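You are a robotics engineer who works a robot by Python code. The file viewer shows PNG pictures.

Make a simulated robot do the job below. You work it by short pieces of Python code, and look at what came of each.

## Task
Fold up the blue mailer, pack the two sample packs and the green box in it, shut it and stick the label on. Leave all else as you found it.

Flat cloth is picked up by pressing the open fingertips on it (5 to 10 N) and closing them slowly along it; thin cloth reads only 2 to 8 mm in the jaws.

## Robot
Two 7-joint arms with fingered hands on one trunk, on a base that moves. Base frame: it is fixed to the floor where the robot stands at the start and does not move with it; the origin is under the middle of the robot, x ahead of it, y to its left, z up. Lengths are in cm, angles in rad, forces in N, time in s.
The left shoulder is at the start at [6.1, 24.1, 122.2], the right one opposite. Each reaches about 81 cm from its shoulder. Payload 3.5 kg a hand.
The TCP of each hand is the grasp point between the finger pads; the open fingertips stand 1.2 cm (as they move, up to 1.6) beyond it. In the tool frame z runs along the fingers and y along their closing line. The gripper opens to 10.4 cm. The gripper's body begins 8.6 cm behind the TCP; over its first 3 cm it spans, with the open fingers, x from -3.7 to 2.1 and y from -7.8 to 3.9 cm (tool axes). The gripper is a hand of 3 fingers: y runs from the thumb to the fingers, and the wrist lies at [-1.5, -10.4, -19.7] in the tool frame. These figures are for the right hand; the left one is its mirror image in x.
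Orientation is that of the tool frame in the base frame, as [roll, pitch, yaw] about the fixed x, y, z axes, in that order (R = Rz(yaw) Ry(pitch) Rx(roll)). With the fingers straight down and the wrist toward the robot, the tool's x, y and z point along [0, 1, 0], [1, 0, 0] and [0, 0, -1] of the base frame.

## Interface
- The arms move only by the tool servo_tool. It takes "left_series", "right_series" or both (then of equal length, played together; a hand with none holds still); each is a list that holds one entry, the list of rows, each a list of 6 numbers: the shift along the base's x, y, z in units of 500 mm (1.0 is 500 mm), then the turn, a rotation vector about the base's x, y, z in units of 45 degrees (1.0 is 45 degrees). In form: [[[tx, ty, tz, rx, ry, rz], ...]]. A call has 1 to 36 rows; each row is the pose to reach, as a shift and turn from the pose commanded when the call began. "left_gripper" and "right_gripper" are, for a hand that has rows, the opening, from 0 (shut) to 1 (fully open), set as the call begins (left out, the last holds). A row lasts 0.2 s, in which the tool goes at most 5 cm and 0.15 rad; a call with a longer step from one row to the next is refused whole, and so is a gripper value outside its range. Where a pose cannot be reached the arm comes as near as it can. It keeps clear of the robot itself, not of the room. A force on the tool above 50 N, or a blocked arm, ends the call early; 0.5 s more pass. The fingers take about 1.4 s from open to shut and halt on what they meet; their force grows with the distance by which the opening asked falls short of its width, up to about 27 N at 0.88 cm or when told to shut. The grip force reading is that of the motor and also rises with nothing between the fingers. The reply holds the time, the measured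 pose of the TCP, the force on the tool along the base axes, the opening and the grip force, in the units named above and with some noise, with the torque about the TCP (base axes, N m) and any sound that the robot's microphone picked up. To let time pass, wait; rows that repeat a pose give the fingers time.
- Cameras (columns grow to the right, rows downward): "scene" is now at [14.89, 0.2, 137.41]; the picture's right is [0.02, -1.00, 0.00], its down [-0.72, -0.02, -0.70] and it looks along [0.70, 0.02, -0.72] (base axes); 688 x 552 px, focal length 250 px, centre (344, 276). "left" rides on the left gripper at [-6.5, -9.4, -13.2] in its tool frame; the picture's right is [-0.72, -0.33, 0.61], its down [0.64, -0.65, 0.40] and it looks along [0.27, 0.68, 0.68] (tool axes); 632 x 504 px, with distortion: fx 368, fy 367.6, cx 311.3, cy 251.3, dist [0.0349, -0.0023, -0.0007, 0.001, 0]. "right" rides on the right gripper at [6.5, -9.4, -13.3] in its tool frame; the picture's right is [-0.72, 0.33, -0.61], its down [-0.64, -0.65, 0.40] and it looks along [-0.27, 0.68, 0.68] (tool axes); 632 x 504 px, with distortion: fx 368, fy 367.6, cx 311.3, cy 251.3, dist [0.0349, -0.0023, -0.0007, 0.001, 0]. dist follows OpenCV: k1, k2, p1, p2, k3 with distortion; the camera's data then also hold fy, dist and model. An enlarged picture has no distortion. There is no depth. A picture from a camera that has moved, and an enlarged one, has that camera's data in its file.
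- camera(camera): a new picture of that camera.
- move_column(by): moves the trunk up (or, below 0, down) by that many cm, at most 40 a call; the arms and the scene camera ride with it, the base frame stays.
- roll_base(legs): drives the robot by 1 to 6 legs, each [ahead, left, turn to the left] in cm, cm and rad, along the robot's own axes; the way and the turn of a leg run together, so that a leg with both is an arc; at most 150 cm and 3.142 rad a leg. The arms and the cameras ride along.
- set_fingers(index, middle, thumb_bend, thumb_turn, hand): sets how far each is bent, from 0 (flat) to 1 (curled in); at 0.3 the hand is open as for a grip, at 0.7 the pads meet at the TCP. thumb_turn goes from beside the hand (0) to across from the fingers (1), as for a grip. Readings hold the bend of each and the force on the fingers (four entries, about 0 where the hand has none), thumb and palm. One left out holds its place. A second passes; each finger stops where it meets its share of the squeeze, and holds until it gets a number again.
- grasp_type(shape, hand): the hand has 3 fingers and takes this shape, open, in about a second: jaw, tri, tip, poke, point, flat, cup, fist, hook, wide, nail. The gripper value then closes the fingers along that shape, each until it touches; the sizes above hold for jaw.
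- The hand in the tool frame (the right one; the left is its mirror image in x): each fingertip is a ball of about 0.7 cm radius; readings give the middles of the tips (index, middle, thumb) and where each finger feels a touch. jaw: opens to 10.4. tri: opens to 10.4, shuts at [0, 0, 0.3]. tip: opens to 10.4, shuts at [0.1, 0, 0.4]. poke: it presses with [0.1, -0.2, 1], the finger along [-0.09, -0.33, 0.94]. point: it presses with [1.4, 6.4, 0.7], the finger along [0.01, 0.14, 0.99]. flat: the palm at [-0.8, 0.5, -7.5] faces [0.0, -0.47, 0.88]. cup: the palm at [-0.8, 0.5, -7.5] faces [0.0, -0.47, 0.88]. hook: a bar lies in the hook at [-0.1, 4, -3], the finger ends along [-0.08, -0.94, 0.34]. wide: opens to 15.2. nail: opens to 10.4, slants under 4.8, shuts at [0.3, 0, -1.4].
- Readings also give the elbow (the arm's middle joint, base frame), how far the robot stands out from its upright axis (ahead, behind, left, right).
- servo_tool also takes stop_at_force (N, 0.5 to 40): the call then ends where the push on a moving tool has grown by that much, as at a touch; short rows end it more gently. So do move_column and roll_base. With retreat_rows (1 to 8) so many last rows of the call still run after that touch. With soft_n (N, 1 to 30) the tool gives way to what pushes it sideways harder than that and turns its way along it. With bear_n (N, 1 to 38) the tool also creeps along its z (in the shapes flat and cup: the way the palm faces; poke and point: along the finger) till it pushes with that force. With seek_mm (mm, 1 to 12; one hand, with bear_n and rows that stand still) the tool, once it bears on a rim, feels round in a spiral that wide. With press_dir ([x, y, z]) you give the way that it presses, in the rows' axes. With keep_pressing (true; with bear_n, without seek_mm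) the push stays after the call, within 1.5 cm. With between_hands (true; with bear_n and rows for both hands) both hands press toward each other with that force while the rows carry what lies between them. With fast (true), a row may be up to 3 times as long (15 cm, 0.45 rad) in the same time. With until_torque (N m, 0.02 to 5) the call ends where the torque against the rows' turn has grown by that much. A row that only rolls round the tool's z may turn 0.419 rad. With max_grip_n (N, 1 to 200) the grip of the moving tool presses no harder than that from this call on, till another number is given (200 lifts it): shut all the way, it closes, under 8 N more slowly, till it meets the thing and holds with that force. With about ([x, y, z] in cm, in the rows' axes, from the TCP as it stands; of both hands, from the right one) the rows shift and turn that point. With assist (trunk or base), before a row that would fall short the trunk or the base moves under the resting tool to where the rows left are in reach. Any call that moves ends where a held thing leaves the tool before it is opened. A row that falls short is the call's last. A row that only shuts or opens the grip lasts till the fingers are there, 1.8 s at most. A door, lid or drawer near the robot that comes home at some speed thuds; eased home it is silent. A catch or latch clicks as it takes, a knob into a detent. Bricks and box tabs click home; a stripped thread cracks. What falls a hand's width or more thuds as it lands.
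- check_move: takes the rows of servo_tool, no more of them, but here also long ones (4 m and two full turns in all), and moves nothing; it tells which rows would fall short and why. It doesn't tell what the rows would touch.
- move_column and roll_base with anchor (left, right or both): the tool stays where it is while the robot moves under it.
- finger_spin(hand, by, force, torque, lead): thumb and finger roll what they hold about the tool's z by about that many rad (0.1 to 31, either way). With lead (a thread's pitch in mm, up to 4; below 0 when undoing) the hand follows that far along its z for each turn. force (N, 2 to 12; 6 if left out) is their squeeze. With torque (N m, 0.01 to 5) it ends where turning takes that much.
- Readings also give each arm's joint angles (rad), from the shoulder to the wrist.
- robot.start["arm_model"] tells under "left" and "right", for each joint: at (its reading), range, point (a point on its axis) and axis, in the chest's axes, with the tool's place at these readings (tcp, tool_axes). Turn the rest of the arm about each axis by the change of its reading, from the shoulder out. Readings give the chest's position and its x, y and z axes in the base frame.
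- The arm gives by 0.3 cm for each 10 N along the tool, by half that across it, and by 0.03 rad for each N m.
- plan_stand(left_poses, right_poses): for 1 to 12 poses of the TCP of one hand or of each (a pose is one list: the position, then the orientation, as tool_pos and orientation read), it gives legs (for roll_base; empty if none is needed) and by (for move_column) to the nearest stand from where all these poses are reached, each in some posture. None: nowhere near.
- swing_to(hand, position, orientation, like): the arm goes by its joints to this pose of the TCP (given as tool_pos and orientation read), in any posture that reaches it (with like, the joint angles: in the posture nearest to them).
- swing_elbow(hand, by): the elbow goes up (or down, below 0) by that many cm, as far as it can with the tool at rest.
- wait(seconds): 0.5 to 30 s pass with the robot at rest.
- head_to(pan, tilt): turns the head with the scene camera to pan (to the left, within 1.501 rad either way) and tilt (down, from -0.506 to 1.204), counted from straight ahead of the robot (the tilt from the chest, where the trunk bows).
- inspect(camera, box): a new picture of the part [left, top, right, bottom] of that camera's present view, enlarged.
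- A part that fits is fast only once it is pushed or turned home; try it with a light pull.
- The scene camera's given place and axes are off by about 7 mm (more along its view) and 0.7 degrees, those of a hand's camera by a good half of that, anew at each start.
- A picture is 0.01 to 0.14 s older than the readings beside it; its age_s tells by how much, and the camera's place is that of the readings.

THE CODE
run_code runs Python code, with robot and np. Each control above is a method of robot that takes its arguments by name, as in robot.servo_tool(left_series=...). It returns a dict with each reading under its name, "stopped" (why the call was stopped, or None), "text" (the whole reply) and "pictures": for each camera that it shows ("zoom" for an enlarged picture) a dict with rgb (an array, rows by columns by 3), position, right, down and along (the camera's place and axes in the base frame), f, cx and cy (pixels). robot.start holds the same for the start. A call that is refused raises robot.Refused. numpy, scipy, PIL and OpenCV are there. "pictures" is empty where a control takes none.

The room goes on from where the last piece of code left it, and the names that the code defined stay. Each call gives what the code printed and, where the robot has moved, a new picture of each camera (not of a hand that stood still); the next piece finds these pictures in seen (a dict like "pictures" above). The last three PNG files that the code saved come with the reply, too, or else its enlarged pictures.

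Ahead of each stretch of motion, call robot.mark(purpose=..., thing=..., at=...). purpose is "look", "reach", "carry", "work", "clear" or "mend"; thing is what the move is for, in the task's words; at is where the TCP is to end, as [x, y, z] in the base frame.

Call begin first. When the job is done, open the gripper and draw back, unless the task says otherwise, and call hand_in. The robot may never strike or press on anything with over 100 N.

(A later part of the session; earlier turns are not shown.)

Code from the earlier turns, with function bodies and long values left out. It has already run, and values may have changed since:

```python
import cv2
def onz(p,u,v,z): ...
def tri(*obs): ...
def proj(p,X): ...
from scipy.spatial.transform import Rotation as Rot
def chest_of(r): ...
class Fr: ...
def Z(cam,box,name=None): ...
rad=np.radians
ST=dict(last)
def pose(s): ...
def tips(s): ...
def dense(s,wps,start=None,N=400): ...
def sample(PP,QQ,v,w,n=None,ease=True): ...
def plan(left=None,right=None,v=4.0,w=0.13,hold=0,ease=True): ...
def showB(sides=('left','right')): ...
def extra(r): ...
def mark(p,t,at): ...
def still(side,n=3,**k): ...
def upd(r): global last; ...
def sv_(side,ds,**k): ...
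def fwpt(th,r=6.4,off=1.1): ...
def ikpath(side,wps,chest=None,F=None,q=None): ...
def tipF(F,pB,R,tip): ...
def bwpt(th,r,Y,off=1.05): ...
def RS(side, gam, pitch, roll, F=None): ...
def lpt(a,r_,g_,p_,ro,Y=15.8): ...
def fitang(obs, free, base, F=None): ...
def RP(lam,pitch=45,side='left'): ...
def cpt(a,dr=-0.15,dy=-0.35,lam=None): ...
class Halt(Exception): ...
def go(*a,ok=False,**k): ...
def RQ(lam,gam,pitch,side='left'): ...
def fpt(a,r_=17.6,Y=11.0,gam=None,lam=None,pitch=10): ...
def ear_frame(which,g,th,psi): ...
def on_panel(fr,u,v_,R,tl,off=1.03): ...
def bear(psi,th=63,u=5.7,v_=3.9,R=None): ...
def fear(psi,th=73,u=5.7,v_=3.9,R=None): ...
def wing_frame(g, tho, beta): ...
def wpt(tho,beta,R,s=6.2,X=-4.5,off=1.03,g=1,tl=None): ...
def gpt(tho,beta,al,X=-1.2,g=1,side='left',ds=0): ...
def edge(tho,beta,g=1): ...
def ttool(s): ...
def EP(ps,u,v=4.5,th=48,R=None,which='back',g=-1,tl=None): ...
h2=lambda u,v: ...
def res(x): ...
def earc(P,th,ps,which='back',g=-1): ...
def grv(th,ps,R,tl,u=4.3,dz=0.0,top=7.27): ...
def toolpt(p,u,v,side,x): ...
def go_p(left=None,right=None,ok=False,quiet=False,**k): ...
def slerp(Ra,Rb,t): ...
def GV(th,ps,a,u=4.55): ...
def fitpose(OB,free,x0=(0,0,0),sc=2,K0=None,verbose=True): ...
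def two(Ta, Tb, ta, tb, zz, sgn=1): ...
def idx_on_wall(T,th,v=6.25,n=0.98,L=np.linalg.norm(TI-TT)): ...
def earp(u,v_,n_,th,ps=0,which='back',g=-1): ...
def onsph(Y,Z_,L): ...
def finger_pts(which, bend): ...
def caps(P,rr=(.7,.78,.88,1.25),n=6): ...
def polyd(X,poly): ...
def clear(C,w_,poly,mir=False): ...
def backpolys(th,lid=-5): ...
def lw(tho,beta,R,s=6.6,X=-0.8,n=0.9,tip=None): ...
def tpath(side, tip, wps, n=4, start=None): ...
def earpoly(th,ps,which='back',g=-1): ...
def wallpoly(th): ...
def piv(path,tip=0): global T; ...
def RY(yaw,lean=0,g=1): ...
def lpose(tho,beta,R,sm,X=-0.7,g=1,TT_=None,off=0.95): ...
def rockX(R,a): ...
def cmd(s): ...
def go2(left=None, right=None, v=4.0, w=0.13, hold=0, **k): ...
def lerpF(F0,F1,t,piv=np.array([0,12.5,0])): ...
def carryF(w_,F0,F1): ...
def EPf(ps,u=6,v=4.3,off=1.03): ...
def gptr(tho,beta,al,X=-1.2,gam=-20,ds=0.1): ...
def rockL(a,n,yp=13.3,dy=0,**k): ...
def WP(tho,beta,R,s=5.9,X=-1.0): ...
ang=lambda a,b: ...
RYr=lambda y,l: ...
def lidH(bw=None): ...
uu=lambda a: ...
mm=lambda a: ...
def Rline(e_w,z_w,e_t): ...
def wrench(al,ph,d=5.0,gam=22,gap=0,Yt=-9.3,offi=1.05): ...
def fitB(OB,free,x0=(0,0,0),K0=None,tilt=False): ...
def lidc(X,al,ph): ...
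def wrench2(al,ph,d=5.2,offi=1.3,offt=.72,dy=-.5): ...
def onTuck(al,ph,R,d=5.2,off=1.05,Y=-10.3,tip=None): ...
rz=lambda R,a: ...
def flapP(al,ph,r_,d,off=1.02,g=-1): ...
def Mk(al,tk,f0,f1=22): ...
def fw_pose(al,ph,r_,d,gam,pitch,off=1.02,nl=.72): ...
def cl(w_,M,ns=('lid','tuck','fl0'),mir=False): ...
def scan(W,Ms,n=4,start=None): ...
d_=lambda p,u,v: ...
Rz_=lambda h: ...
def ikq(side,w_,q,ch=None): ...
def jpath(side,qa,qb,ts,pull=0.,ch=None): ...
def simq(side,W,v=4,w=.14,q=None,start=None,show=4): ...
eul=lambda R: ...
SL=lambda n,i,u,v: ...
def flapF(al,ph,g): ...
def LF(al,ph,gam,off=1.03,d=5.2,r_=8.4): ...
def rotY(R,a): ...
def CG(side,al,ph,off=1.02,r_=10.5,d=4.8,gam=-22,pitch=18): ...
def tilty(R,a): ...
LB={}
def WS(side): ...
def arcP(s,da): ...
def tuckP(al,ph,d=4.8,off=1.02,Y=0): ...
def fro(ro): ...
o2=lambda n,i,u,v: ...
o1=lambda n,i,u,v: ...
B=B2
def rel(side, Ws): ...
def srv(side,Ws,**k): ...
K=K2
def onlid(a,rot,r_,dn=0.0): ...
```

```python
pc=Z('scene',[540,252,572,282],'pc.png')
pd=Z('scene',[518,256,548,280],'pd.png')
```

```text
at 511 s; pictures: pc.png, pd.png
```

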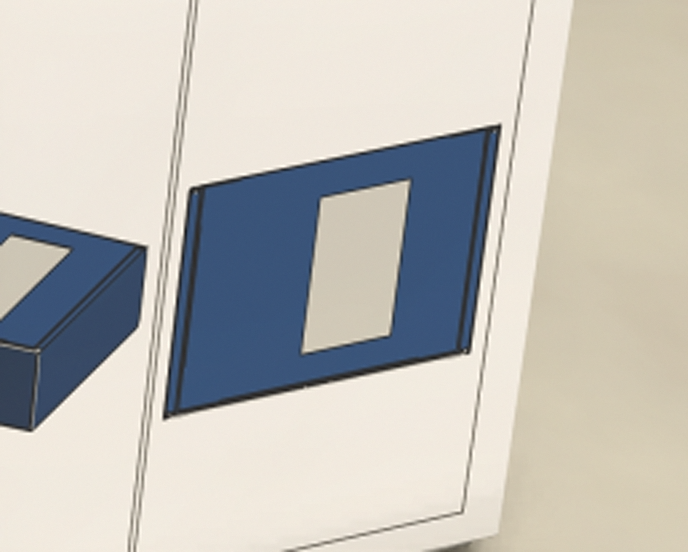

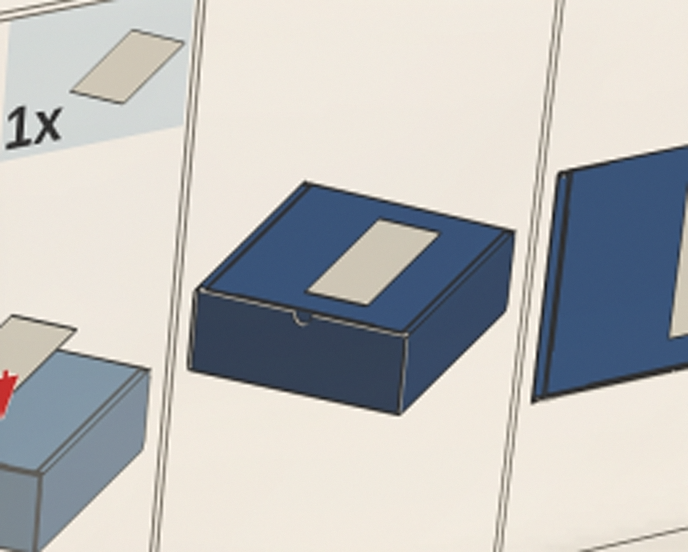

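```python
Hh=cv2.getPerspectiveTransform(np.float32([[190,187],[501,125],[469,353],[164,418]]),np.float32([[8.25,12.85],[8.25,-12.85],[-8.25,-12.85],[-8.25,12.85]]))
X=cv2.perspectiveTransform(np.float32([[[321,197],[411,179],[390,336],[301,354],[305,387]]]),Hh)[0]; print(X.round(2),X[:4].mean(0))
Hh=cv2.getPerspectiveTransform(np.float32([[305,182],[515,231],[408,336],[195,290]]),np.float32([[8.25,12.85],[8.25,-12.85],[-8.25,-12.85],[-8.25,12.85]]))
X=cv2.perspectiveTransform(np.float32([[[379,219],[439,233],[367,305],[306,292]]]),Hh)[0]; print(X.round(2),X[:4].mean(0))
pe=Z('scene',[445,195,582,305],'pe.png')
```

```text
[[ 5.64  1.76]
 [ 5.63 -5.72]
 [-5.69 -5.71]
 [-5.64  1.8 ]
 [-8.18  1.1 ]] [-0.02 -1.97]
[[ 5.79  1.98]
 [ 5.77 -5.39]
 [-5.42 -5.53]
 [-5.46  1.85]] [ 0.17 -1.77]
at 511 s; pictures: pe.png
```

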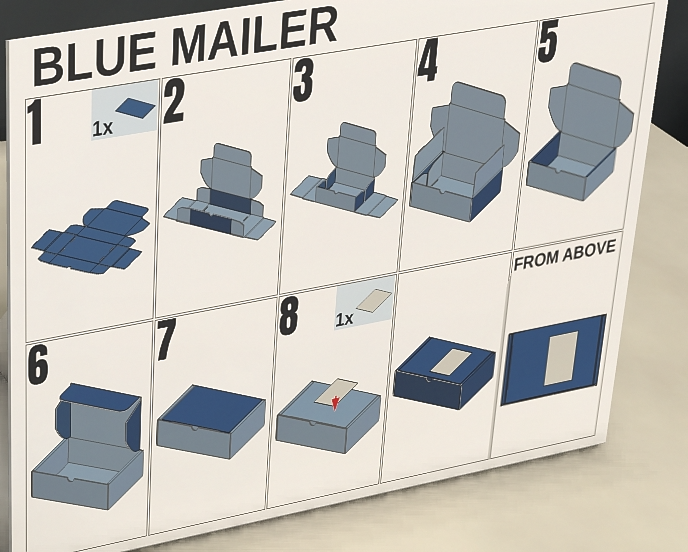

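```python
RDN=np.array([[0,1,0],[1,0,0],[0,0,-1.]]).T
Lc=np.mean([LB[k] for k in('far L','far R','near R','near L')],0); Lu=(LB['far L']+LB['far R']-LB['near L']-LB['near R']); Lh=np.arctan2(Lu[1],Lu[0]); print(Lc,np.degrees(Lh))
Rz=lambda a:Rot.from_euler('z',a).as_matrix(); Ry=lambda a:Rot.from_euler('y',a).as_matrix()
RFW=np.array([[0,1,0],[0,0,1],[1,0,0.]]).T   # x left, y up, z ahead
def gripL(yaw,beta,back=4.6,side=0): # tool pose in the label frame
    return np.array([-back,side,0]),Rz(rad(yaw))@Ry(rad(beta))@RFW
def wl(Lo,LR,g): return (Lo+LR@g[0],LR@g[1])
def labOnLid(tilt,lift=0,F=None,c=(0,-1.9),ztop=7.7):
    F=F or B; LR=F.R@Ry(rad(tilt)); far=F.w([c[0]+5.62,c[1],ztop+lift]); return far-LR@[5.62,0,0],LR
ch0=chest_of(ST); hd=ST['robot x, y, heading'][2]
qn=np.array([0.2,0.3,-0.3,1.6,1.2,0.3,0.])
for back,left,dz in[(22,0,0),(26,0,0),(22,0,-12),(26,0,-12),(22,8,-12),(22,8,0)]:
  ch=(ch0[0]+Rz(hd)@[-back,left,dz],ch0[1])
  for yaw in(25,):
    g=gripL(yaw,3); print('---',back,left,dz,yaw)
    for q in([0.2,0.3,-0.3,1.6,2.4,-0.8,-0.9],[0.2,0.3,-0.3,1.6,-.6,0.9,2.]):
      q=np.array(q)
      for w_ in(wl(Lc,Rz(Lh),g),wl(*labOnLid(20),g)):
        q,e,ea,pts=ikq('right',w_,q,ch); print('  e %.1f %.0f'%(e,ea),q.round(2),'elb',pts[3].round(0),'wr',pts[5].round(0),'d %.0f'%np.linalg.norm(pts[5]-pts[1]))
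print(ST['right_joint angles'])
g=gripL(25,3); r=robot.plan_stand(right_poses=[list(w[0])+list(eul(w[1])) for w in(wl(Lc,Rz(Lh),g),wl(*labOnLid(20),g))]); print(r['text'])
```

```text
[50.64 11.   87.54] 16.998344565066034
--- 22 0 0 25
  e 0.9 3 [ 0.13 -0.38 -0.3   0.84  2.57 -1.12 -2.98] elb [ 15. -20.  96.] wr [33. -6. 79.] d 55
  e 0.0 0 [ 0.56 -0.32 -0.09  0.8   2.69 -0.55 -2.8 ] elb [ 26. -22.  99.] wr [ 50. -12.  89.] d 56
  e 0.0 0 [ 0.21 -0.38 -0.38  0.68 -0.4   1.2   0.02] elb [ 17. -20.  96.] wr [32. -5. 78.] d 57
  e 0.0 0 [ 0.56 -0.28 -0.2   0.8  -0.26  0.54  0.26] elb [ 27. -23.  99.] wr [ 50. -12.  89.] d 56
--- 26 0 0 25
  e 1.2 3 [ 0.28 -0.38 -0.28  0.69  2.62 -1.13 -2.98] elb [ 15. -20.  97.] wr [32. -7. 79.] d 57
  e 0.2 0 [ 0.91 -0.32 -0.01  0.2   2.84 -0.8  -2.94] elb [ 30. -22. 105.] wr [ 50. -12.  89.] d 58
  e 0.0 0 [ 0.51 -0.38 -0.7   0.29  0.07  1.33 -0.08] elb [ 20. -19.  99.] wr [32. -5. 78.] d 58
  e 0.2 0 [ 0.92 -0.27 -0.51  0.2   0.26  0.8   0.12] elb [ 30. -22. 105.] wr [ 50. -12.  89.] d 58
--- 22 0 -12 25
  e 0.0 0 [-0.06 -0.38 -0.46  1.43  2.48 -0.73 -2.84] elb [  9. -20.  84.] wr [32. -5. 78.] d 48
  e 0.0 0 [ 0.51 -0.23 -0.33  1.33  2.68 -0.06 -2.59] elb [ 25. -24.  86.] wr [ 50. -12.  89.] d 49
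  e 0.0 0 [-0.06 -0.38 -0.46  1.43 -0.66  0.72  0.3 ] elb [  9. -20.  84.] wr [32. -5. 78.] d 48
  e 0.0 0 [ 0.51 -0.23 -0.33  1.33 -0.46  0.06  0.55] elb [ 25. -24.  86.] wr [ 50. -12.  89.] d 49
--- 26 0 -12 25
  e 0.0 0 [ 0.09 -0.38 -0.43  1.31  2.55 -0.72 -2.86] elb [  9. -20.  84.] wr [32. -5. 78.] d 50
  e 0.0 0 [ 0.65 -0.26 -0.26  1.1   2.71 -0.15 -2.62] elb [ 25. -23.  88.] wr [ 50. -12.  89.] d 52
  e 0.0 0 [ 0.09 -0.38 -0.43  1.31 -0.59  0.72  0.29] elb [  9. -20.  84.] wr [32. -5. 78.] d 50
  e 0.0 0 [ 0.65 -0.26 -0.26  1.1  -0.44  0.15  0.52] elb [ 25. -23.  88.] wr [ 50. -12.  89.] d 52
--- 22 8 -12 25
  e 0.0 0 [-0.17 -0.38 -0.24  1.65  2.16 -0.84 -2.46] elb [  6. -13.  84.] wr [32. -5. 78.] d 44
  e 0.0 0 [ 0.49  0.03 -0.38  1.47  2.45 -0.02 -2.12] elb [ 25. -23.  84.] wr [ 50. -12.  89.] d 47
  e 0.0 0 [-0.16 -0.35 -0.27  1.65 -0.93  0.82  0.65] elb [  6. -14.  83.] wr [32. -5. 78.] d 44
  e 0.0 0 [ 0.49  0.03 -0.38  1.47 -0.65  0.02  0.98] elb [ 25. -23.  84.] wr [ 50. -12.  89.] d 47
--- 22 8 0 25
  e 0.0 0 [ 0.03 -0.36 -0.06  1.02  2.35 -1.21 -2.78] elb [ 12. -13.  95.] wr [32. -5. 78.] d 53
  e 0.0 0 [ 0.47 -0.22  0.01  1.    2.36 -0.55 -2.42] elb [ 24. -17.  97.] wr [ 50. -12.  89.] d 54
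  e 0.0 0 [ 0.03 -0.33 -0.12  1.03 -0.72  1.19  0.34] elb [ 12. -14.  95.] wr [32. -5. 78.] d 53
  e 0.0 0 [ 0.47 -0.19 -0.04  1.   -0.69  0.53  0.68] elb [ 24. -18.  97.] wr [ 50. -12.  89.] d 54
[0.826, 0.459, -1.183, 1.833, 0.962, -0.717, 0.902]
legs: [[-7.5, 0.0, 0.0]]
by: -10.0
at 511 s; pictures: scene
```

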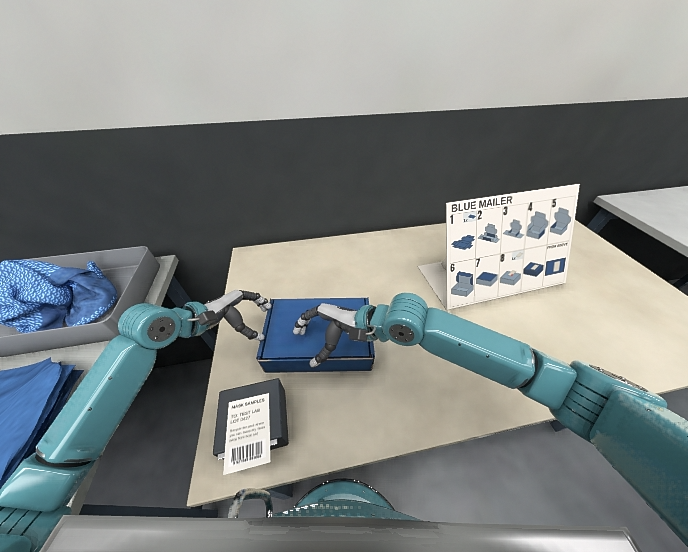

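```python
def chk(side,Ws,back,left):
    sh=Rz(hd)@[back,-left,0]; p0,R0_=pose(side)
    P=[(p0-sh,R0_)]+Ws
    rows=[list((p+sh-p0)/50)+list(Rot.from_matrix(R@R0_.T).as_rotvec()/(np.pi/4)) for p,R in Ws]
    return robot.check_move(**{side+'_series':[rows]})['text']
def pathR(yaw):
    g=gripL(yaw,3); G=wl(Lc,Rz(Lh),g)
    pre=(G[0]-Rz(Lh+rad(yaw))@[5,0,0],G[1])
    return [(np.array([42,-2,99.]),slerp(pose('right')[1],G[1],.5)),(pre[0]+[-1,-1,2],G[1]),pre,G,(G[0]+[0,0,4],G[1]),wl(*labOnLid(20,4),g),wl(*labOnLid(20),g)]
for back,left in[(14,4),(18,6),(22,8),(18,12)]:
    for yaw in(25,35):
        print(back,left,yaw,chk('right',pathR(yaw),back,left).split('\nright fingertips')[0][:500])
back,left=18,6; ch=(ch0[0]+Rz(hd)@[-back,left,0],ch0[1])
ikpath('right',pathR(25),chest=ch,F=Fr(0,0,0,0))
```

```text
14 4 25 right hand would fall short: row 1, 2, 3, 4, 5, 6 (row 1: the arm would meet the robot's body; short by 5.1 cm and 0.279 rad; another posture of the arm reaches the last pose; with assist the robot looks for a place from which the rows are in reach)
14 4 35 right hand would fall short: row 1, 2, 3, 4, 5, 6 (row 1: the arm would meet the robot's body; short by 4.0 cm and 0.227 rad; another posture of the arm reaches the last pose; with assist the robot looks for a place from which the rows are in reach)
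18 6 25 every row is in reach
18 6 35 every row is in reach
22 8 25 every row is in reach
22 8 35 every row is in reach
18 12 25 every row is in reach
18 12 35 every row is in reach
tcp [42. -2. 99.] err 0.0 0 q [-0.12  0.59 -0.61  2.44  0.17 -0.38  0.59] elb [ 13. -42.  97.] wr [ 30. -20. 103.] d 26
tcp [41.5  5.3 89.5] err 0.0 0 q [-0.14  0.08 -0.69  1.42 -0.06  0.99 -0.05] elb [ 10. -27.  93.] wr [28. -9. 80.] d 48
tcp [42.5  6.3 87.5] err 0.0 0 q [-0.08  0.03 -0.69  1.26 -0.06  1.06 -0.05] elb [ 12. -25.  93.] wr [29. -8. 78.] d 50
tcp [46.2  9.7 87.5] err 0.0 0 q [ 0.05 -0.08 -0.69  1.09 -0.06  1.06 -0.05] elb [ 16. -22.  93.] wr [32. -5. 78.] d 53
tcp [46.2  9.7 91.5] err 0.0 0 q [-0.01 -0.04 -0.7   1.33 -0.06  0.9  -0.05] elb [ 14. -23.  93.] wr [32. -5. 82.] d 49
tcp [69.5 -0.7 95.5] err 0.0 0 q [ 0.36 -0.   -0.42  1.37  0.12  0.24  0.12] elb [ 25. -24.  95.] wr [ 50. -12.  93.] d 49
tcp [69.5 -0.7 91.5] err 0.0 0 q [ 0.38 -0.01 -0.43  1.2   0.12  0.39  0.13] elb [ 26. -24.  95.] wr [ 50. -12.  89.] d 51
at 511 s; pictures: scene
```

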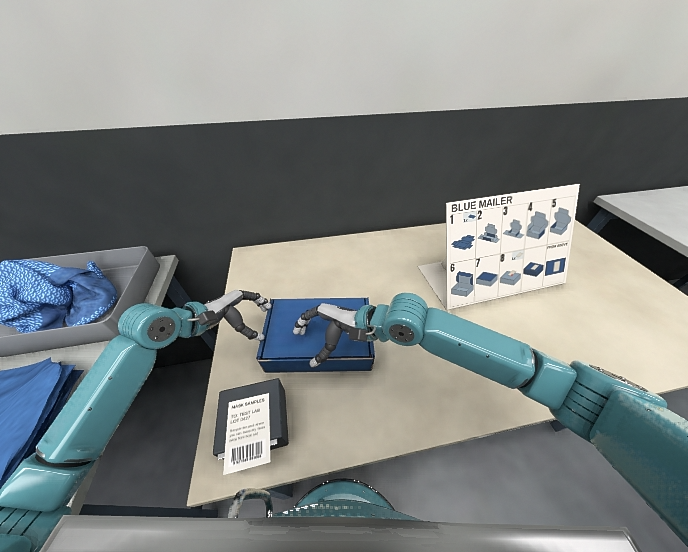

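```python
gL=gripL(25,3,4.65); G=wl(Lc,Rz(Lh),gL)
pL,RL=pose('left'); pR,RR=pose('right')
Wl=[(pL+[0,0,3],RL),(pL+B.R@[0,1.5,8],RL)]
Wr=[(pR+[-1,-.5,5],slerp(RR,G[1],.08)),(pR+[-3,-5,13],slerp(RR,G[1],.3))]
print(robot.check_move(**plan(Wl,Wr))['text'][:200])
mark('clear','shut mailer',Wr[-1][0])
r=go(left=Wl,right=Wr,v=3,left_gripper=0.74,right_gripper=0.22)
mark('reach','label',G[0])
r=upd(robot.roll_base(legs=[[-19,6,0]],anchor='left')); extra(r)
r=upd(robot.move_column(by=-8,anchor='left')); extra(r); showB(); print(ST['robot x, y, heading'],ST['chest position'],pose('right')[0])
```

```text
every row is in reach
left fingertips at the last pose, as now bent (base frame): [[77.0, 16.1, 95.9], [76.9, 17.4, 94.9], [68.2, 15.4, 96.1]]
right fingertips at the last pose, as now bent (base fram
  > left joints allow a turn about the tool's z of: [3.491, -2.269]
  > right joints allow a turn about the tool's z of: [1.047, -4.538]
left B [ 0.43 14.74 15.81] tips [[5.09, 14.17, 15.71], [4.83, 15.6, 14.58], [-4.26, 14.35, 15.75]] F [0.2, 0.7, 0.5] open 7.68 g 0.1 ff [0.0, 0.0, 0.1, 0.1, 0.0, 0.0] elb [36.63, 35.04, 99.35] q [0.236, 0.625, -0.051, 2.1, 0.93, -1.243, 0.73]
right B [-10.62  -2.85  24.32] tips [[-8.97, -1.44, 25.33], [-7.95, -2.56, 24.47], [-12.56, -3.38, 23.02]] F [-0.7, 0.6, 0.1] open 3.29 g 0.0 ff [0.0, 0.0, 0.1, 0.1, 0.1, 0.1] elb [49.32, -46.29, 101.91] q [0.642, 0.635, -0.967, 2.45, 0.351, -0.894, 1.168]
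left B [ 0.55 14.78 15.91] tips [[5.21, 14.22, 15.81], [4.95, 15.64, 14.68], [-4.13, 14.38, 15.85]] F [0.7, -0.9, -0.5] open 7.73 g 0.1 ff [0.0, 0.1, 0.0, 0.0, 0.0, 0.0] elb [36.96, 32.76, 97.98] q [0.998, 0.353, -0.312, 1.459, 0.822, -1.328, 0.67]
right B [-29.04   3.9   15.88] tips [[-27.38, 5.31, 16.87], [-26.37, 4.19, 16.0], [-30.99, 3.36, 14.6]] F [0.0, -0.6, -0.3] open 3.38 g 0.1 ff [0.0, 0.0, 0.1, 0.0, 0.1, 0.0] elb [26.73, -36.82, 88.94] q [0.429, 0.459, -0.747, 2.512, 0.407, -1.035, 0.873]
[7.94, -2.09, 0.052] [13.92, -1.79, 115.56] [44.03  3.07 96.18]
at 519 s; pictures: scene, right, left
```

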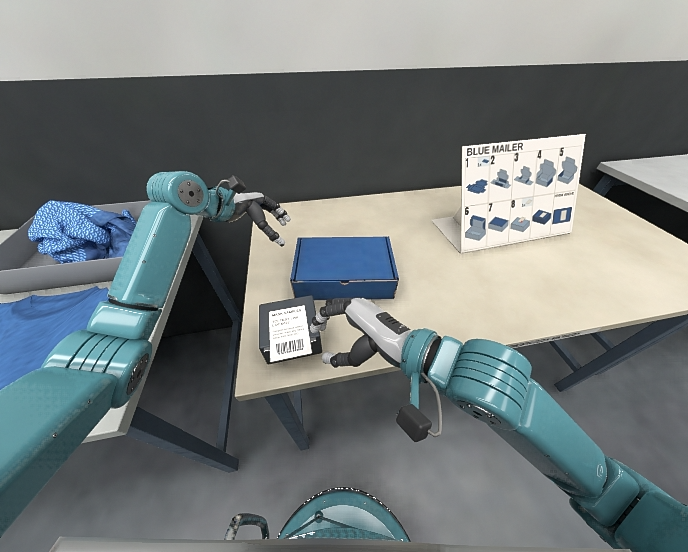

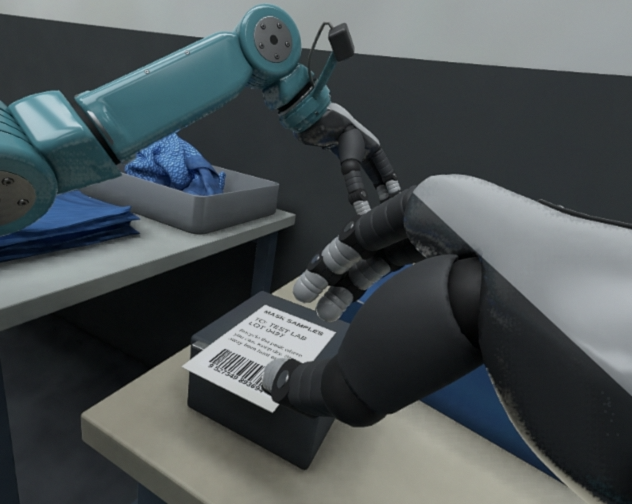

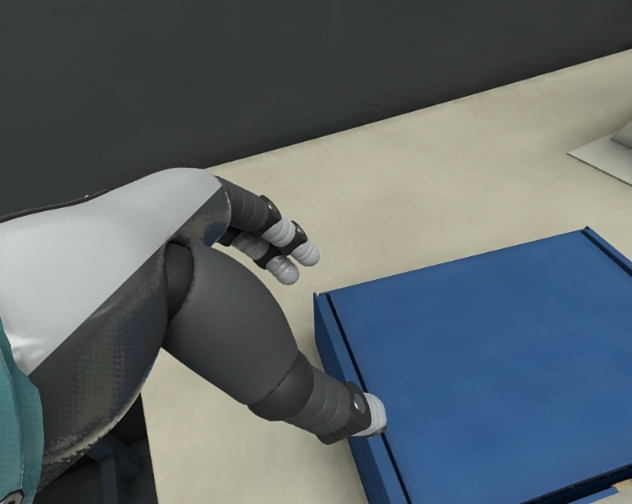

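```python
ps=Z('scene',[280,222,410,322],'ps.png')
pa=Z('scene',[250,292,340,368],'pa.png')
pr2=Z('right',[165,285,365,445],'pr2.png')
```

```text
at 519 s; pictures: ps.png, pa.png, pr2.png
```

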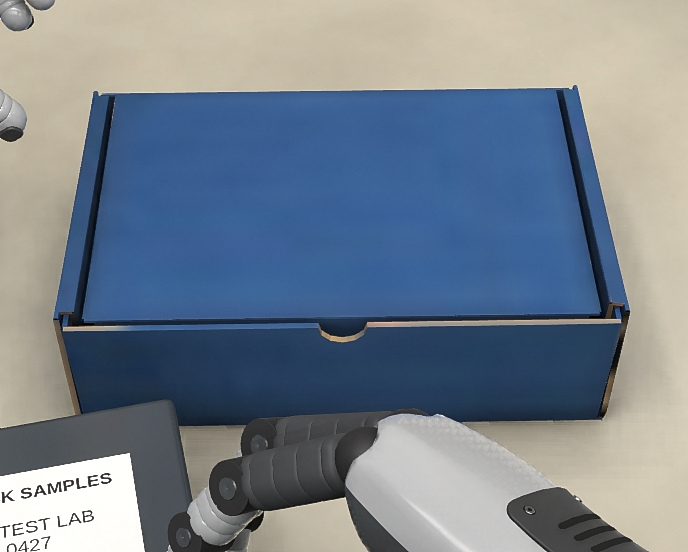

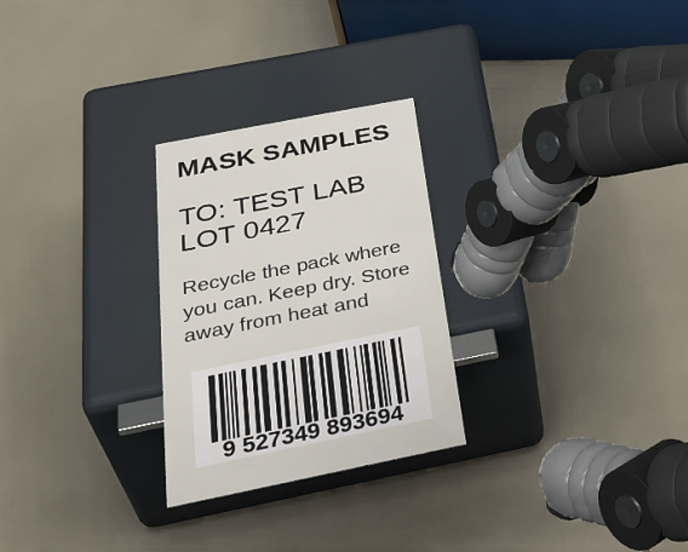

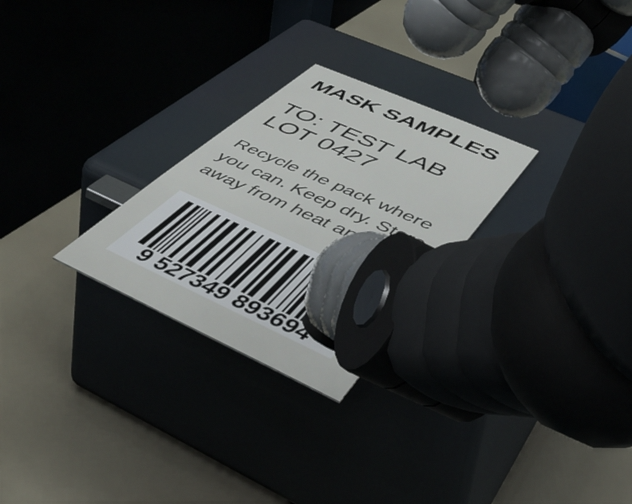

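```python
L2={}
for k,a,b in[('far L',(155,144),(315,64)),('far R',(413,98),(539,151)),('near R',(466,444),(340,402)),('near L',(167,507),(53,258)),('bar L front',(118,432),(86,190))]:
    X,e=tri((pa,*a),(pr2,*b)); L2[k]=X; print(k,X.round(2),e,(X-LB[k]).round(2) if k in LB else '')
K.update(lid=91.5,tuck=90)
OB=[o1('out1',2,96,92),o1('out0',2,575,86),o1('front',0,599,419),o1('front',5,63,329),o1('front',1,621,321),o1('front',2,367,323),o1('front',4,318,325),o1('lid',2,85,319),o1('lid',1,601,315),o1('lid',3,115,96),o1('lid',0,557,90)]
B2,K2=fitB(OB,['lid','fw']); print(B2.o,np.degrees(B2.h))
Lc=np.mean([L2[k] for k in('far L','far R','near R','near L')],0); Lu=(L2['far L']+L2['far R']-L2['near L']-L2['near R']); Lh=np.arctan2(Lu[1],Lu[0]); print(Lc,np.degrees(Lh),np.linalg.norm(Lu)/2)
G=wl(Lc,Rz(Lh),gL); pre=(G[0]-Rz(Lh+rad(25))@[4,0,0],G[1])
pR,RR=pose('right')
Wr=[(np.array([41.0,4.0,92.5]),slerp(RR,G[1],.5)),(pre[0]+[-1,-.9,.6],slerp(RR,G[1],.92)),pre]
P,Q=sample(*dense('right',Wr),3,.13)
for p,R in zip(P,Q.as_matrix()): print(p.round(1),'thumb',(p+R@[0,-2.4,.3]).round(1),'thumb base',(p+R@[0,-7,-8]).round(1),'cam',(p+R@[6.5,-9.4,-13.3]).round(1),'wrist',(p+R@[-1.5,-10.4,-19.7]).round(1))
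q=simq('right',Wr+[G],v=3,show=3); print(robot.check_move(**plan(None,Wr+[G],v=3))['text'][:300])
```

```text
far L [54.28 16.   88.28] [0.03, 0.03] [-0.68 -0.26  0.73]
far R [56.27  8.89 88.4 ] [0.0, 0.0] [-0.81 -0.14  0.8 ]
near R [45.66  5.63 88.48] [0.06, 0.06] [-0.69 -0.16  0.99]
near L [43.72 12.75 88.22] [0.1, 0.1] [-0.47 -0.17  0.71]
bar L front [45.62 14.54 88.16] [0.1, 0.1] 
shift [-0.49  0.05  0.22] tilt 0.0 {'lid': 92.3, 'fw': 86.8} res [0.1, 0.5, 2.9, 0.8, 1.3, 1.5, 0.4, 3.6, 1.3, 2.8, 2.1]
[72.8   1.53 80.3 ] 4.810853267668452
[49.98 10.82 88.35] 17.06099181198974 11.071935805542223
[43.5  3.1 95.8] thumb [41.6  2.4 94.5] thumb base [37.2 -5.2 98. ] cam [ 31.   -6.  104.1] wrist [ 34.4 -15.7 103.7]
[42.5  3.2 95. ] thumb [40.7  2.7 93.4] thumb base [35.7 -4.9 96.2] cam [ 28.8  -5.6 101.5] wrist [ 31.9 -15.4 101.2]
[41.7  3.5 94.2] thumb [40.1  3.  92.4] thumb base [34.6 -4.4 94.4] cam [27.  -5.  98.8] wrist [ 29.8 -14.9  98.6]
[41.2  3.7 93.4] thumb [39.8  3.4 91.4] thumb base [33.8 -3.9 92.5] cam [25.8 -4.3 95.9] wrist [ 28.2 -14.3  95.8]
[41.   4.  92.5] thumb [39.9  3.8 90.4] thumb base [33.5 -3.3 90.5] cam [25.1 -3.5 93. ] wrist [ 27.2 -13.6  92.8]
[41.   4.3 91.6] thumb [40.2  4.2 89.3] thumb base [33.6 -2.6 88.5] cam [25.  -2.5 90. ] wrist [ 26.7 -12.7  89.8]
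[41.1  4.8 90.6] thumb [40.6  4.7 88.3] thumb base [33.9 -1.8 86.5] cam [25.2 -1.5 86.9] wrist [ 26.6 -11.7  86.6]
[41.3  5.3 89.7] thumb [41.   5.3 87.3] thumb base [34.4 -0.9 84.5] cam [25.7 -0.2 83.9] wrist [ 26.8 -10.4  83.5]
[41.8  6.1 88.8] thumb [41.7  6.2 86.3] thumb base [35.3  0.3 82.6] cam [26.8  1.3 81. ] wrist [27.5 -8.9 80.4]
[42.6  6.8 88.3] thumb [42.7  6.9 85.9] thumb base [36.4  1.2 81.8] cam [28.   2.4 79.7] wrist [28.6 -7.9 79. ]
0 [-30.   4.  15.] e 0.8 [ 0.36  0.46 -0.76  2.49  0.34 -0.93  0.82] elb [ 25. -37.  88.] d 24
3 [-32.   5.  13.] e 0.0 [-0.1   0.39 -0.78  2.44 -0.23 -0.38  0.64] elb [ 12. -36.  87.] d 25
6 [-32.   6.  10.] e 0.0 [-0.32  0.14 -0.63  2.09 -0.41  0.34  0.39] elb [  5. -29.  88.] d 34
9 [-28.   9.   8.] e 0.0 [-0.18 -0.08 -0.56  1.67 -0.41  0.77  0.18] elb [  9. -22.  86.] d 43
10 [-27.  10.   8.] e 0.0 [-0.15 -0.11 -0.56  1.63 -0.41  0.76  0.18] elb [ 10. -21.  86.] d 44
max step 0.24
right hand would fall short: row 1, 2, 3, 4, 5, 6, 7, 8, 9, 10, 11, 12 (row 1: joint 4 at its end (1 is at the shoulder); short by 0.5 cm and 0.052 rad; another posture of the arm reaches the last pose; with assist the robot looks for a place from which the rows are in reach)
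right fingertips at the
at 519 s; pictures: scene
```

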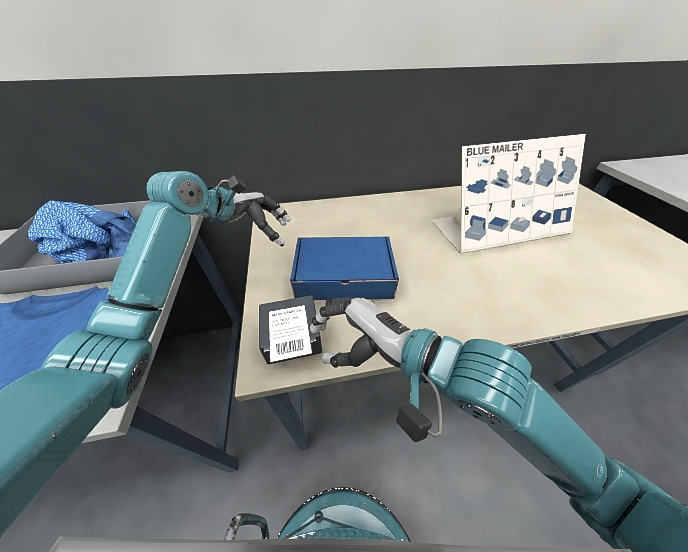

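```python
Lc=np.array([50.4,10.95,87.8])
G=wl(Lc,Rz(Lh),gL); pre=(G[0]-Rz(Lh+rad(25))@[4,0,0],G[1])
Wr=[(np.array([43.9,4.0,94.6]),slerp(RR,G[1],.2)),(np.array([42.3,4.8,91.8]),slerp(RR,G[1],.55)),(pre[0]+[-.6,-.6,.7],slerp(RR,G[1],.9)),pre]
P,Q=sample(*dense('right',Wr),3,.13)
for p,R in zip(P,Q.as_matrix()): print(p.round(1),'thumb',(p+R@[0,-2.4,.3]).round(1),'mid',(p+R@[-1.1,2.4,.4]).round(1),'wrist',(p+R@[-1.5,-10.4,-19.7]).round(1))
t=robot.check_move(**plan(None,Wr+[G],v=3))['text']; print(t[:300])
if t.startswith('every'):
    mark('reach','label',G[0])
    r=go(right=Wr,v=3); print(pose('right')[0],pre[0])
    pr2=Z('right',[150,200,450,440],'pr2.png')
    pa=Z('scene',[250,292,360,400],'pa.png')
```

```text
[44.   3.4 95.7] thumb [42.1  2.7 94.4] mid [46.6  3.9 96. ] wrist [ 35.  -15.5 103.6]
[43.9  3.9 94.9] thumb [42.2  3.3 93.3] mid [46.5  4.3 95.4] wrist [ 33.3 -14.8 101.1]
[43.6  4.2 94. ] thumb [42.1  3.8 92.2] mid [46.1  4.5 94.9] wrist [ 31.7 -14.2  98.4]
[43.   4.4 93.1] thumb [41.6  4.1 91.1] mid [45.3  4.6 94.3] wrist [ 30.  -13.6  95.5]
[42.4  4.7 92.2] thumb [41.3  4.4 90.1] mid [44.6  4.7 93.7] wrist [ 28.6 -12.9  92.5]
[42.3  5.  91.2] thumb [41.4  4.9 89. ] mid [44.3  4.9 93. ] wrist [ 28.  -12.   89.4]
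[42.3  5.4 90.1] thumb [41.7  5.4 87.8] mid [44.1  5.3 92.1] wrist [ 27.7 -11.   86.1]
[42.4  6.  89.1] thumb [42.   6.  86.7] mid [43.9  5.7 91.2] wrist [27.8 -9.8 82.9]
[42.6  6.6 88.2] thumb [42.5  6.6 85.8] mid [43.8  6.1 90.5] wrist [28.3 -8.5 79.9]
[43.   6.9 87.8] thumb [43.1  7.  85.4] mid [44.1  6.4 90.2] wrist [29.  -7.8 78.4]
right hand would fall short: row 2, 3, 4, 5, 6, 7, 8, 9, 10, 11, 12 (row 2: the arm would meet the robot's body; short by 0.4 cm and 0.052 rad; another posture of the arm reaches the last pose; with assist the robot looks for a place from which the rows are in reach)
right fingertips at the last pos
at 519 s; pictures: scene
```

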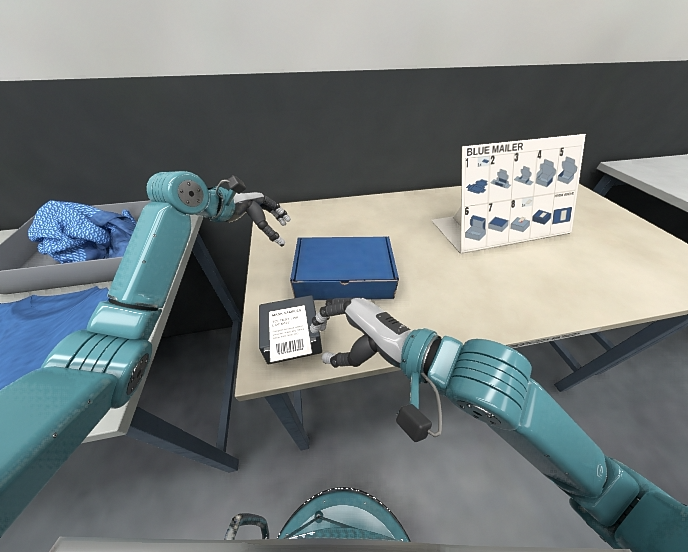

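```python
z_=RR[:,2]; h0=np.degrees(np.arctan2(z_[1],z_[0])); b0=np.degrees(np.arcsin(-z_[2])); Rr=(Rz(rad(h0))@Ry(rad(b0))@RFW).T@RR; r0_=np.degrees(Rot.from_matrix(Rr).as_rotvec()[2]); print(h0,b0,r0_)
HPR=lambda h,b,r_:Rz(rad(h))@Ry(rad(b))@RFW@Rz(rad(r_))
opts={
'A':[([45,3.5,94.8],HPR(h0,b0-8,r0_*.75)),([44.8,3.8,92.5],HPR(h0-3,b0*.45,r0_*.4)),([43,4.5,89.8],HPR(55,7,r0_*.1))],
'B':[([46,2.5,95],HPR(h0,b0-10,r0_*.8)),([45.5,2,92],HPR(h0-3,b0*.35,r0_*.4)),([43,3.5,89],HPR(55,5,r0_*.1))],
'C':[([46,2,94.5],HPR(h0-3,b0-6,r0_*.7)),([46,1,91],HPR(h0-10,b0*.45,r0_*.3)),([43.5,2.8,88.5],HPR(47,6,r0_*.05))],
'D':[([47,3,95.5],HPR(h0-3,b0-12,r0_*.7)),([47,3,93.5],HPR(h0-10,b0*.2,r0_*.3)),([43,3.5,90],HPR(50,3,r0_*.05))]}
for k,o in opts.items():
    o=[(np.array(a,float),b) for a,b in o]+[pre]; opts[k]=o
    print(k,robot.check_move(**plan(None,o+[G],v=3))['text'][:170])
```

```text
87.90555927935004 44.70565966568768 53.933256736759795
A every row is in reach
right fingertips at the last pose, as now bent (base frame): [[45.9, 10.3, 90.1], [47.0, 9.1, 90.2], [46.0, 9.7, 85.5]]
B every row is in reach
right fingertips at the last pose, as now bent (base frame): [[45.9, 10.3, 90.1], [47.0, 9.1, 90.2], [46.0, 9.7, 85.5]]
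C every row is in reach
right fingertips at the last pose, as now bent (base frame): [[45.9, 10.3, 90.1], [47.0, 9.1, 90.2], [46.0, 9.7, 85.5]]
D every row is in reach
right fingertips at the last pose, as now bent (base frame): [[45.9, 10.3, 90.1], [47.0, 9.1, 90.2], [46.0, 9.7, 85.5]]
at 519 s; pictures: scene
```

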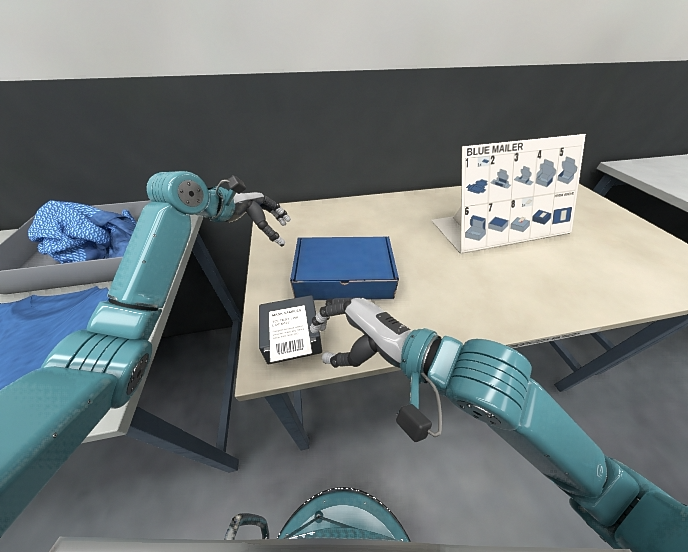

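```python
mark('reach','label',G[0])
r=go(right=opts['A'],v=3); print(pose('right')[0],pre[0],ttool('right'))
pr2=Z('right',[130,170,430,410],'pr2.png')
pa=Z('scene',[250,292,360,400],'pa.png')
```

```text
> right joints allow a turn about the tool's z of: [0.873, -2.618]
right B [-29.71   7.83   7.52] tips [[-29.64, 8.64, 9.77], [-28.66, 7.21, 9.91], [-29.48, 7.93, 5.14]] F [0.7, -0.4, -0.3] open 3.4 g 0.1 ff [0.1, 0.0, 0.0, 0.1, 0.0, 0.1] elb [13.95, -30.3, 85.52] q [0.002, 0.22, -0.911, 1.698, 0.283, 0.782, -0.344]
[43.04  6.93 87.82] [42.98  6.91 87.8 ] [[ 0.6   2.27  0.44]
 [-1.13  2.41  0.34]
 [-0.06 -2.37  0.36]]
at 523 s; pictures: scene, right, pr2.png, pa.png
```

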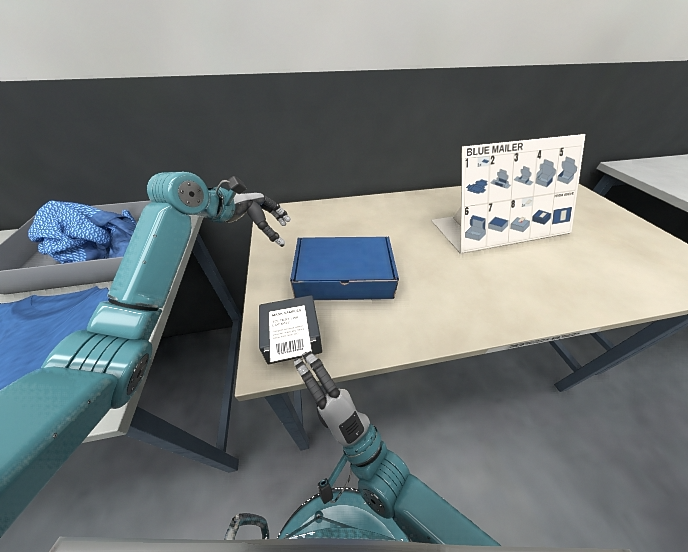

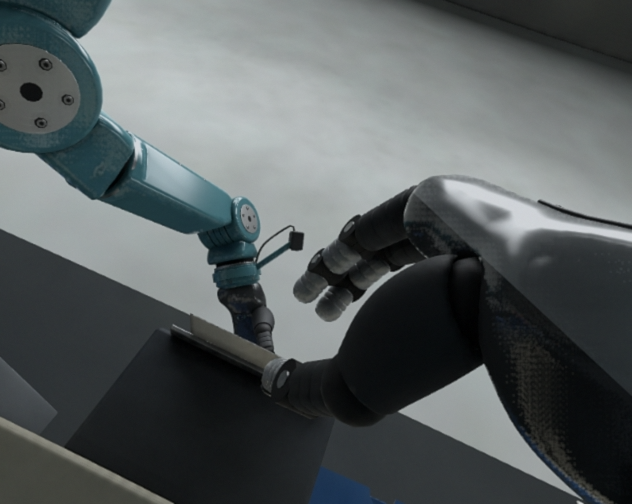

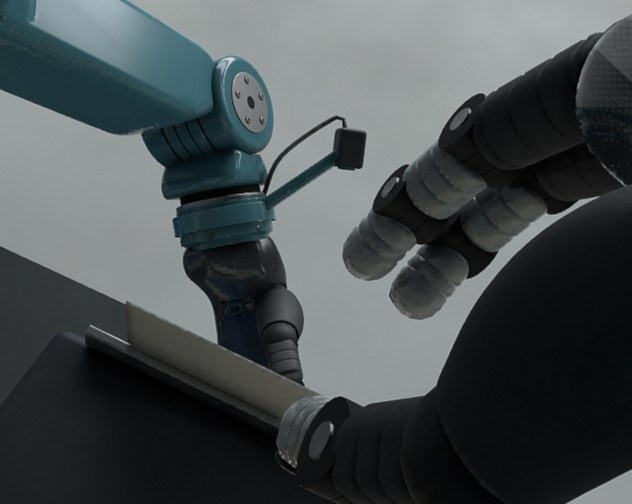

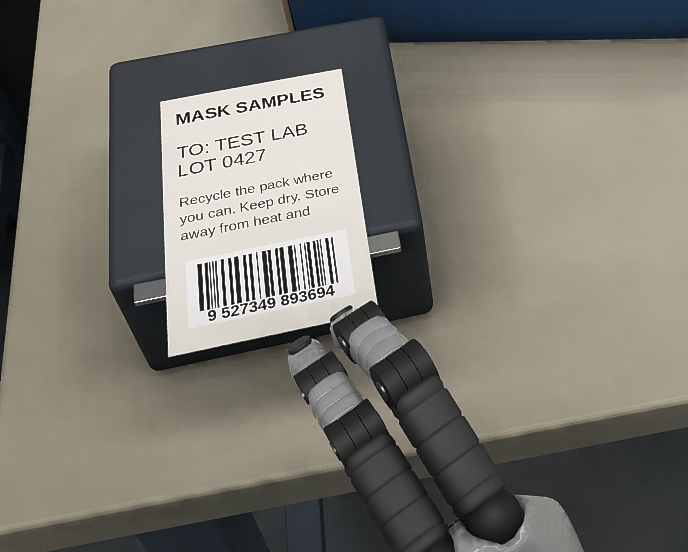

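```python
X,e=tri((pa,168,356),(pr2,127,302)); print('near L',X.round(2),e)
Xb,e=tri((pa,134,305),(pr2,89,325)); print('bar',Xb.round(2),e)
# check of the cameras on my own fingertips
for nm,a,b,i in[('index',(304,357),(370,254),0)]:
    Y,e=tri((pa,*a),(pr2,*b)); print(nm,Y.round(2),e,tips('right')[i].round(2))
print(proj(pr2,tips('right')).round(0),proj(pa,tips('right')).round(0))
zl=X[2]
cs=np.array([onz(pa,u,v,zl) for u,v in[(161,101),(342,69),(168,356)]]); print(cs.round(2),np.linalg.norm(cs[0]-cs[1]),np.linalg.norm(cs[0]-cs[2]))
```

```text
near L [43.96 13.06 87.46] [0.03, 0.03]
bar [45.8  14.84 87.43] [0.03, 0.03]
index [43.02  7.6  90.18] [0.01, 0.01] [43.04  7.74 90.07]
[[363. 256.]
 [417. 293.]
 [311. 440.]] [[301. 357.]
 [346. 327.]
 [338. 410.]]
[[54.83 16.3  87.46]
 [56.96  9.09 87.46]
 [43.97 13.04 87.46]] 7.5173860095167 11.342030366533413
at 523 s; pictures: none, as the robot has not moved
```

```python
Lc=(cs[1]+cs[2])/2; Lu=cs[0]-cs[2]; Lh=np.arctan2(Lu[1],Lu[0]); gL=gripL(25.4,3,4.7); G=wl(Lc,Rz(Lh),gL); print(G[0],np.degrees(Lh))
mark('reach','label',G[0])
r=go(right=[G],v=1.5)
r=still('right',5,right_gripper=0.0,max_grip_n=8); print(pose('right')[0],ttool('right'),ST['right_touch'])
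pr2=Z('right',[130,170,430,410],'pr2.png')
pa=Z('scene',[250,292,360,400],'pa.png')
```

```text
[45.97  9.72 87.46] 16.693276756709253
  > right joints allow a turn about the tool's z of: [0.524, -2.967]
right B [-26.76  10.25   7.06] tips [[-26.68, 11.07, 9.3], [-25.69, 9.65, 9.45], [-26.55, 10.33, 4.67]] F [-0.7, -0.9, -0.1] open 3.4 g 0.2 ff [0.1, 0.1, 0.0, 0.0, 0.0, 0.0] elb [16.47, -27.43, 85.22] q [0.084, 0.127, -0.909, 1.585, 0.284, 0.759, -0.332]
  > right joints allow a turn about the tool's z of: [0.524, -2.967]
right B [-26.68  10.43   7.2 ] tips [[-26.66, 11.14, 7.68], [-25.63, 9.85, 7.66], [-26.53, 10.56, 6.43]] F [0.9, 0.9, 2.5] open 0.02 g 8.1 ff [5.3, 3.1, 0.1, 0.0, 4.4, 0.1] elb [16.38, -27.48, 84.91] q [0.086, 0.126, -0.909, 1.585, 0.284, 0.759, -0.332]
[45.86  9.77 87.5 ] [[ 0.55  0.51  0.42]
 [-1.1   0.49  0.45]
 [ 0.01 -0.76  0.24]] [[0.61, -0.07, 0.41], [-1.19, -0.03, 0.39], [-0.01, -0.07, 0.22]]
at 526 s; pictures: scene, right, pr2.png, pa.png
```

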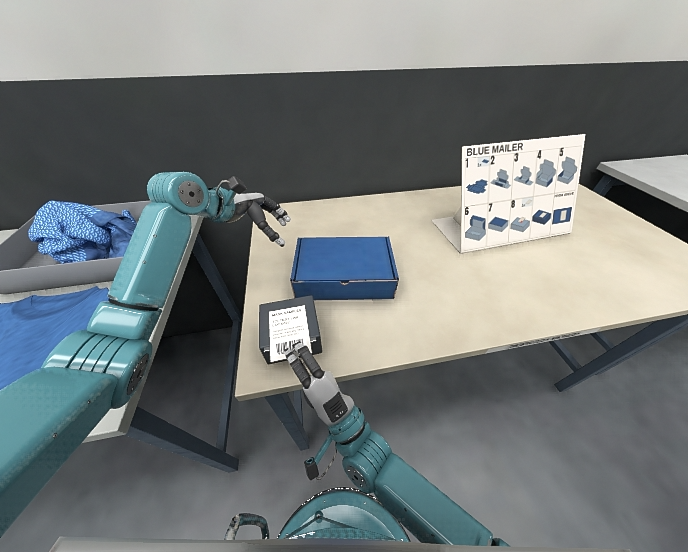

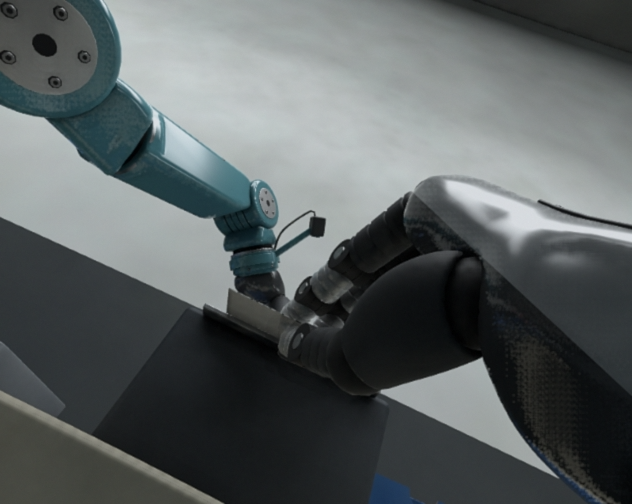

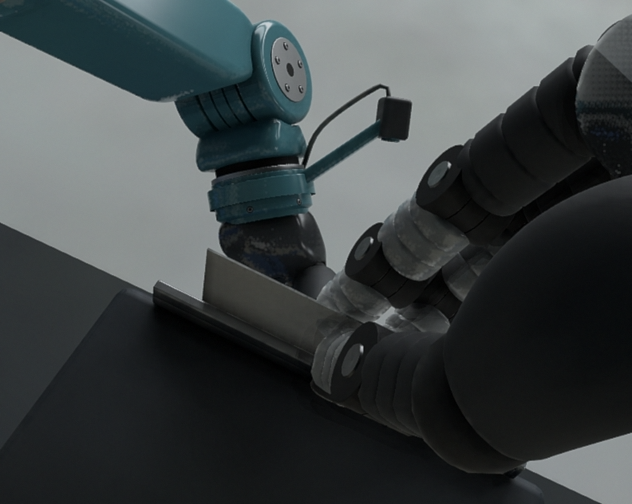

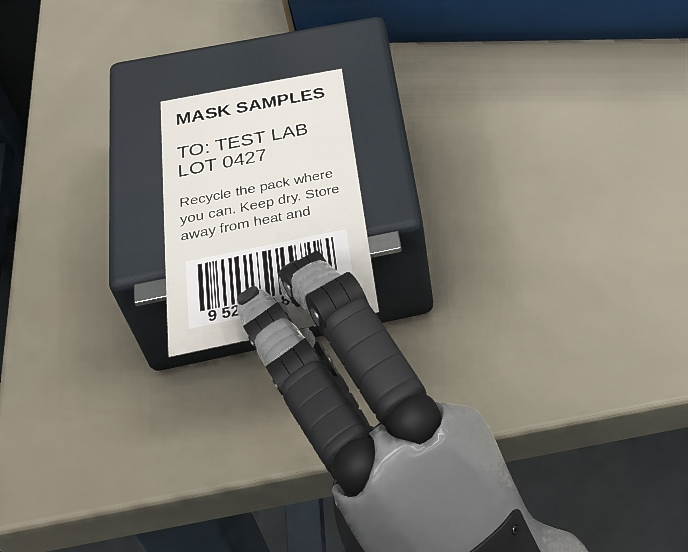

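```python
u_=Rz(Lh)@[1,0,0]
def svw(side,ds,**k):
    r=upd(robot.servo_tool(**{side+'_series':[[list(np.array(d)/50)+[0,0,0] for d in ds]]},**k)); extra(r); showB([side]); print('touch',ST[side+'_touch']); return r
mark('work','peel the label off its dispenser',pose('right')[0]-u_*.9+[0,0,1.8])
r=svw('right',[-u_*.15*i+np.array([0,0,.3*i]) for i in range(1,7)],stop_at_force=9)
pr2=Z('right',[130,170,430,410],'pr2.png')
pa=Z('scene',[250,292,360,400],'pa.png')
```

```text
> right joints allow a turn about the tool's z of: [0.524, -2.793]
right B [-27.6   10.11   9.07] tips [[-27.67, 10.84, 9.4], [-26.56, 9.47, 9.4], [-27.45, 10.24, 8.3]] F [0.7, 0.3, -0.6] open 0.02 g 7.6 ff [4.3, 2.3, 0.0, 0.1, 6.4, 0.1] elb [15.21, -27.79, 84.94] q [0.045, 0.145, -0.902, 1.688, 0.284, 0.695, -0.356]
touch [[0.57, -0.09, 0.42], [-1.04, -0.1, 0.35], [-0.03, -0.15, 0.34]]
at 528 s; pictures: scene, right, pr2.png, pa.png
```

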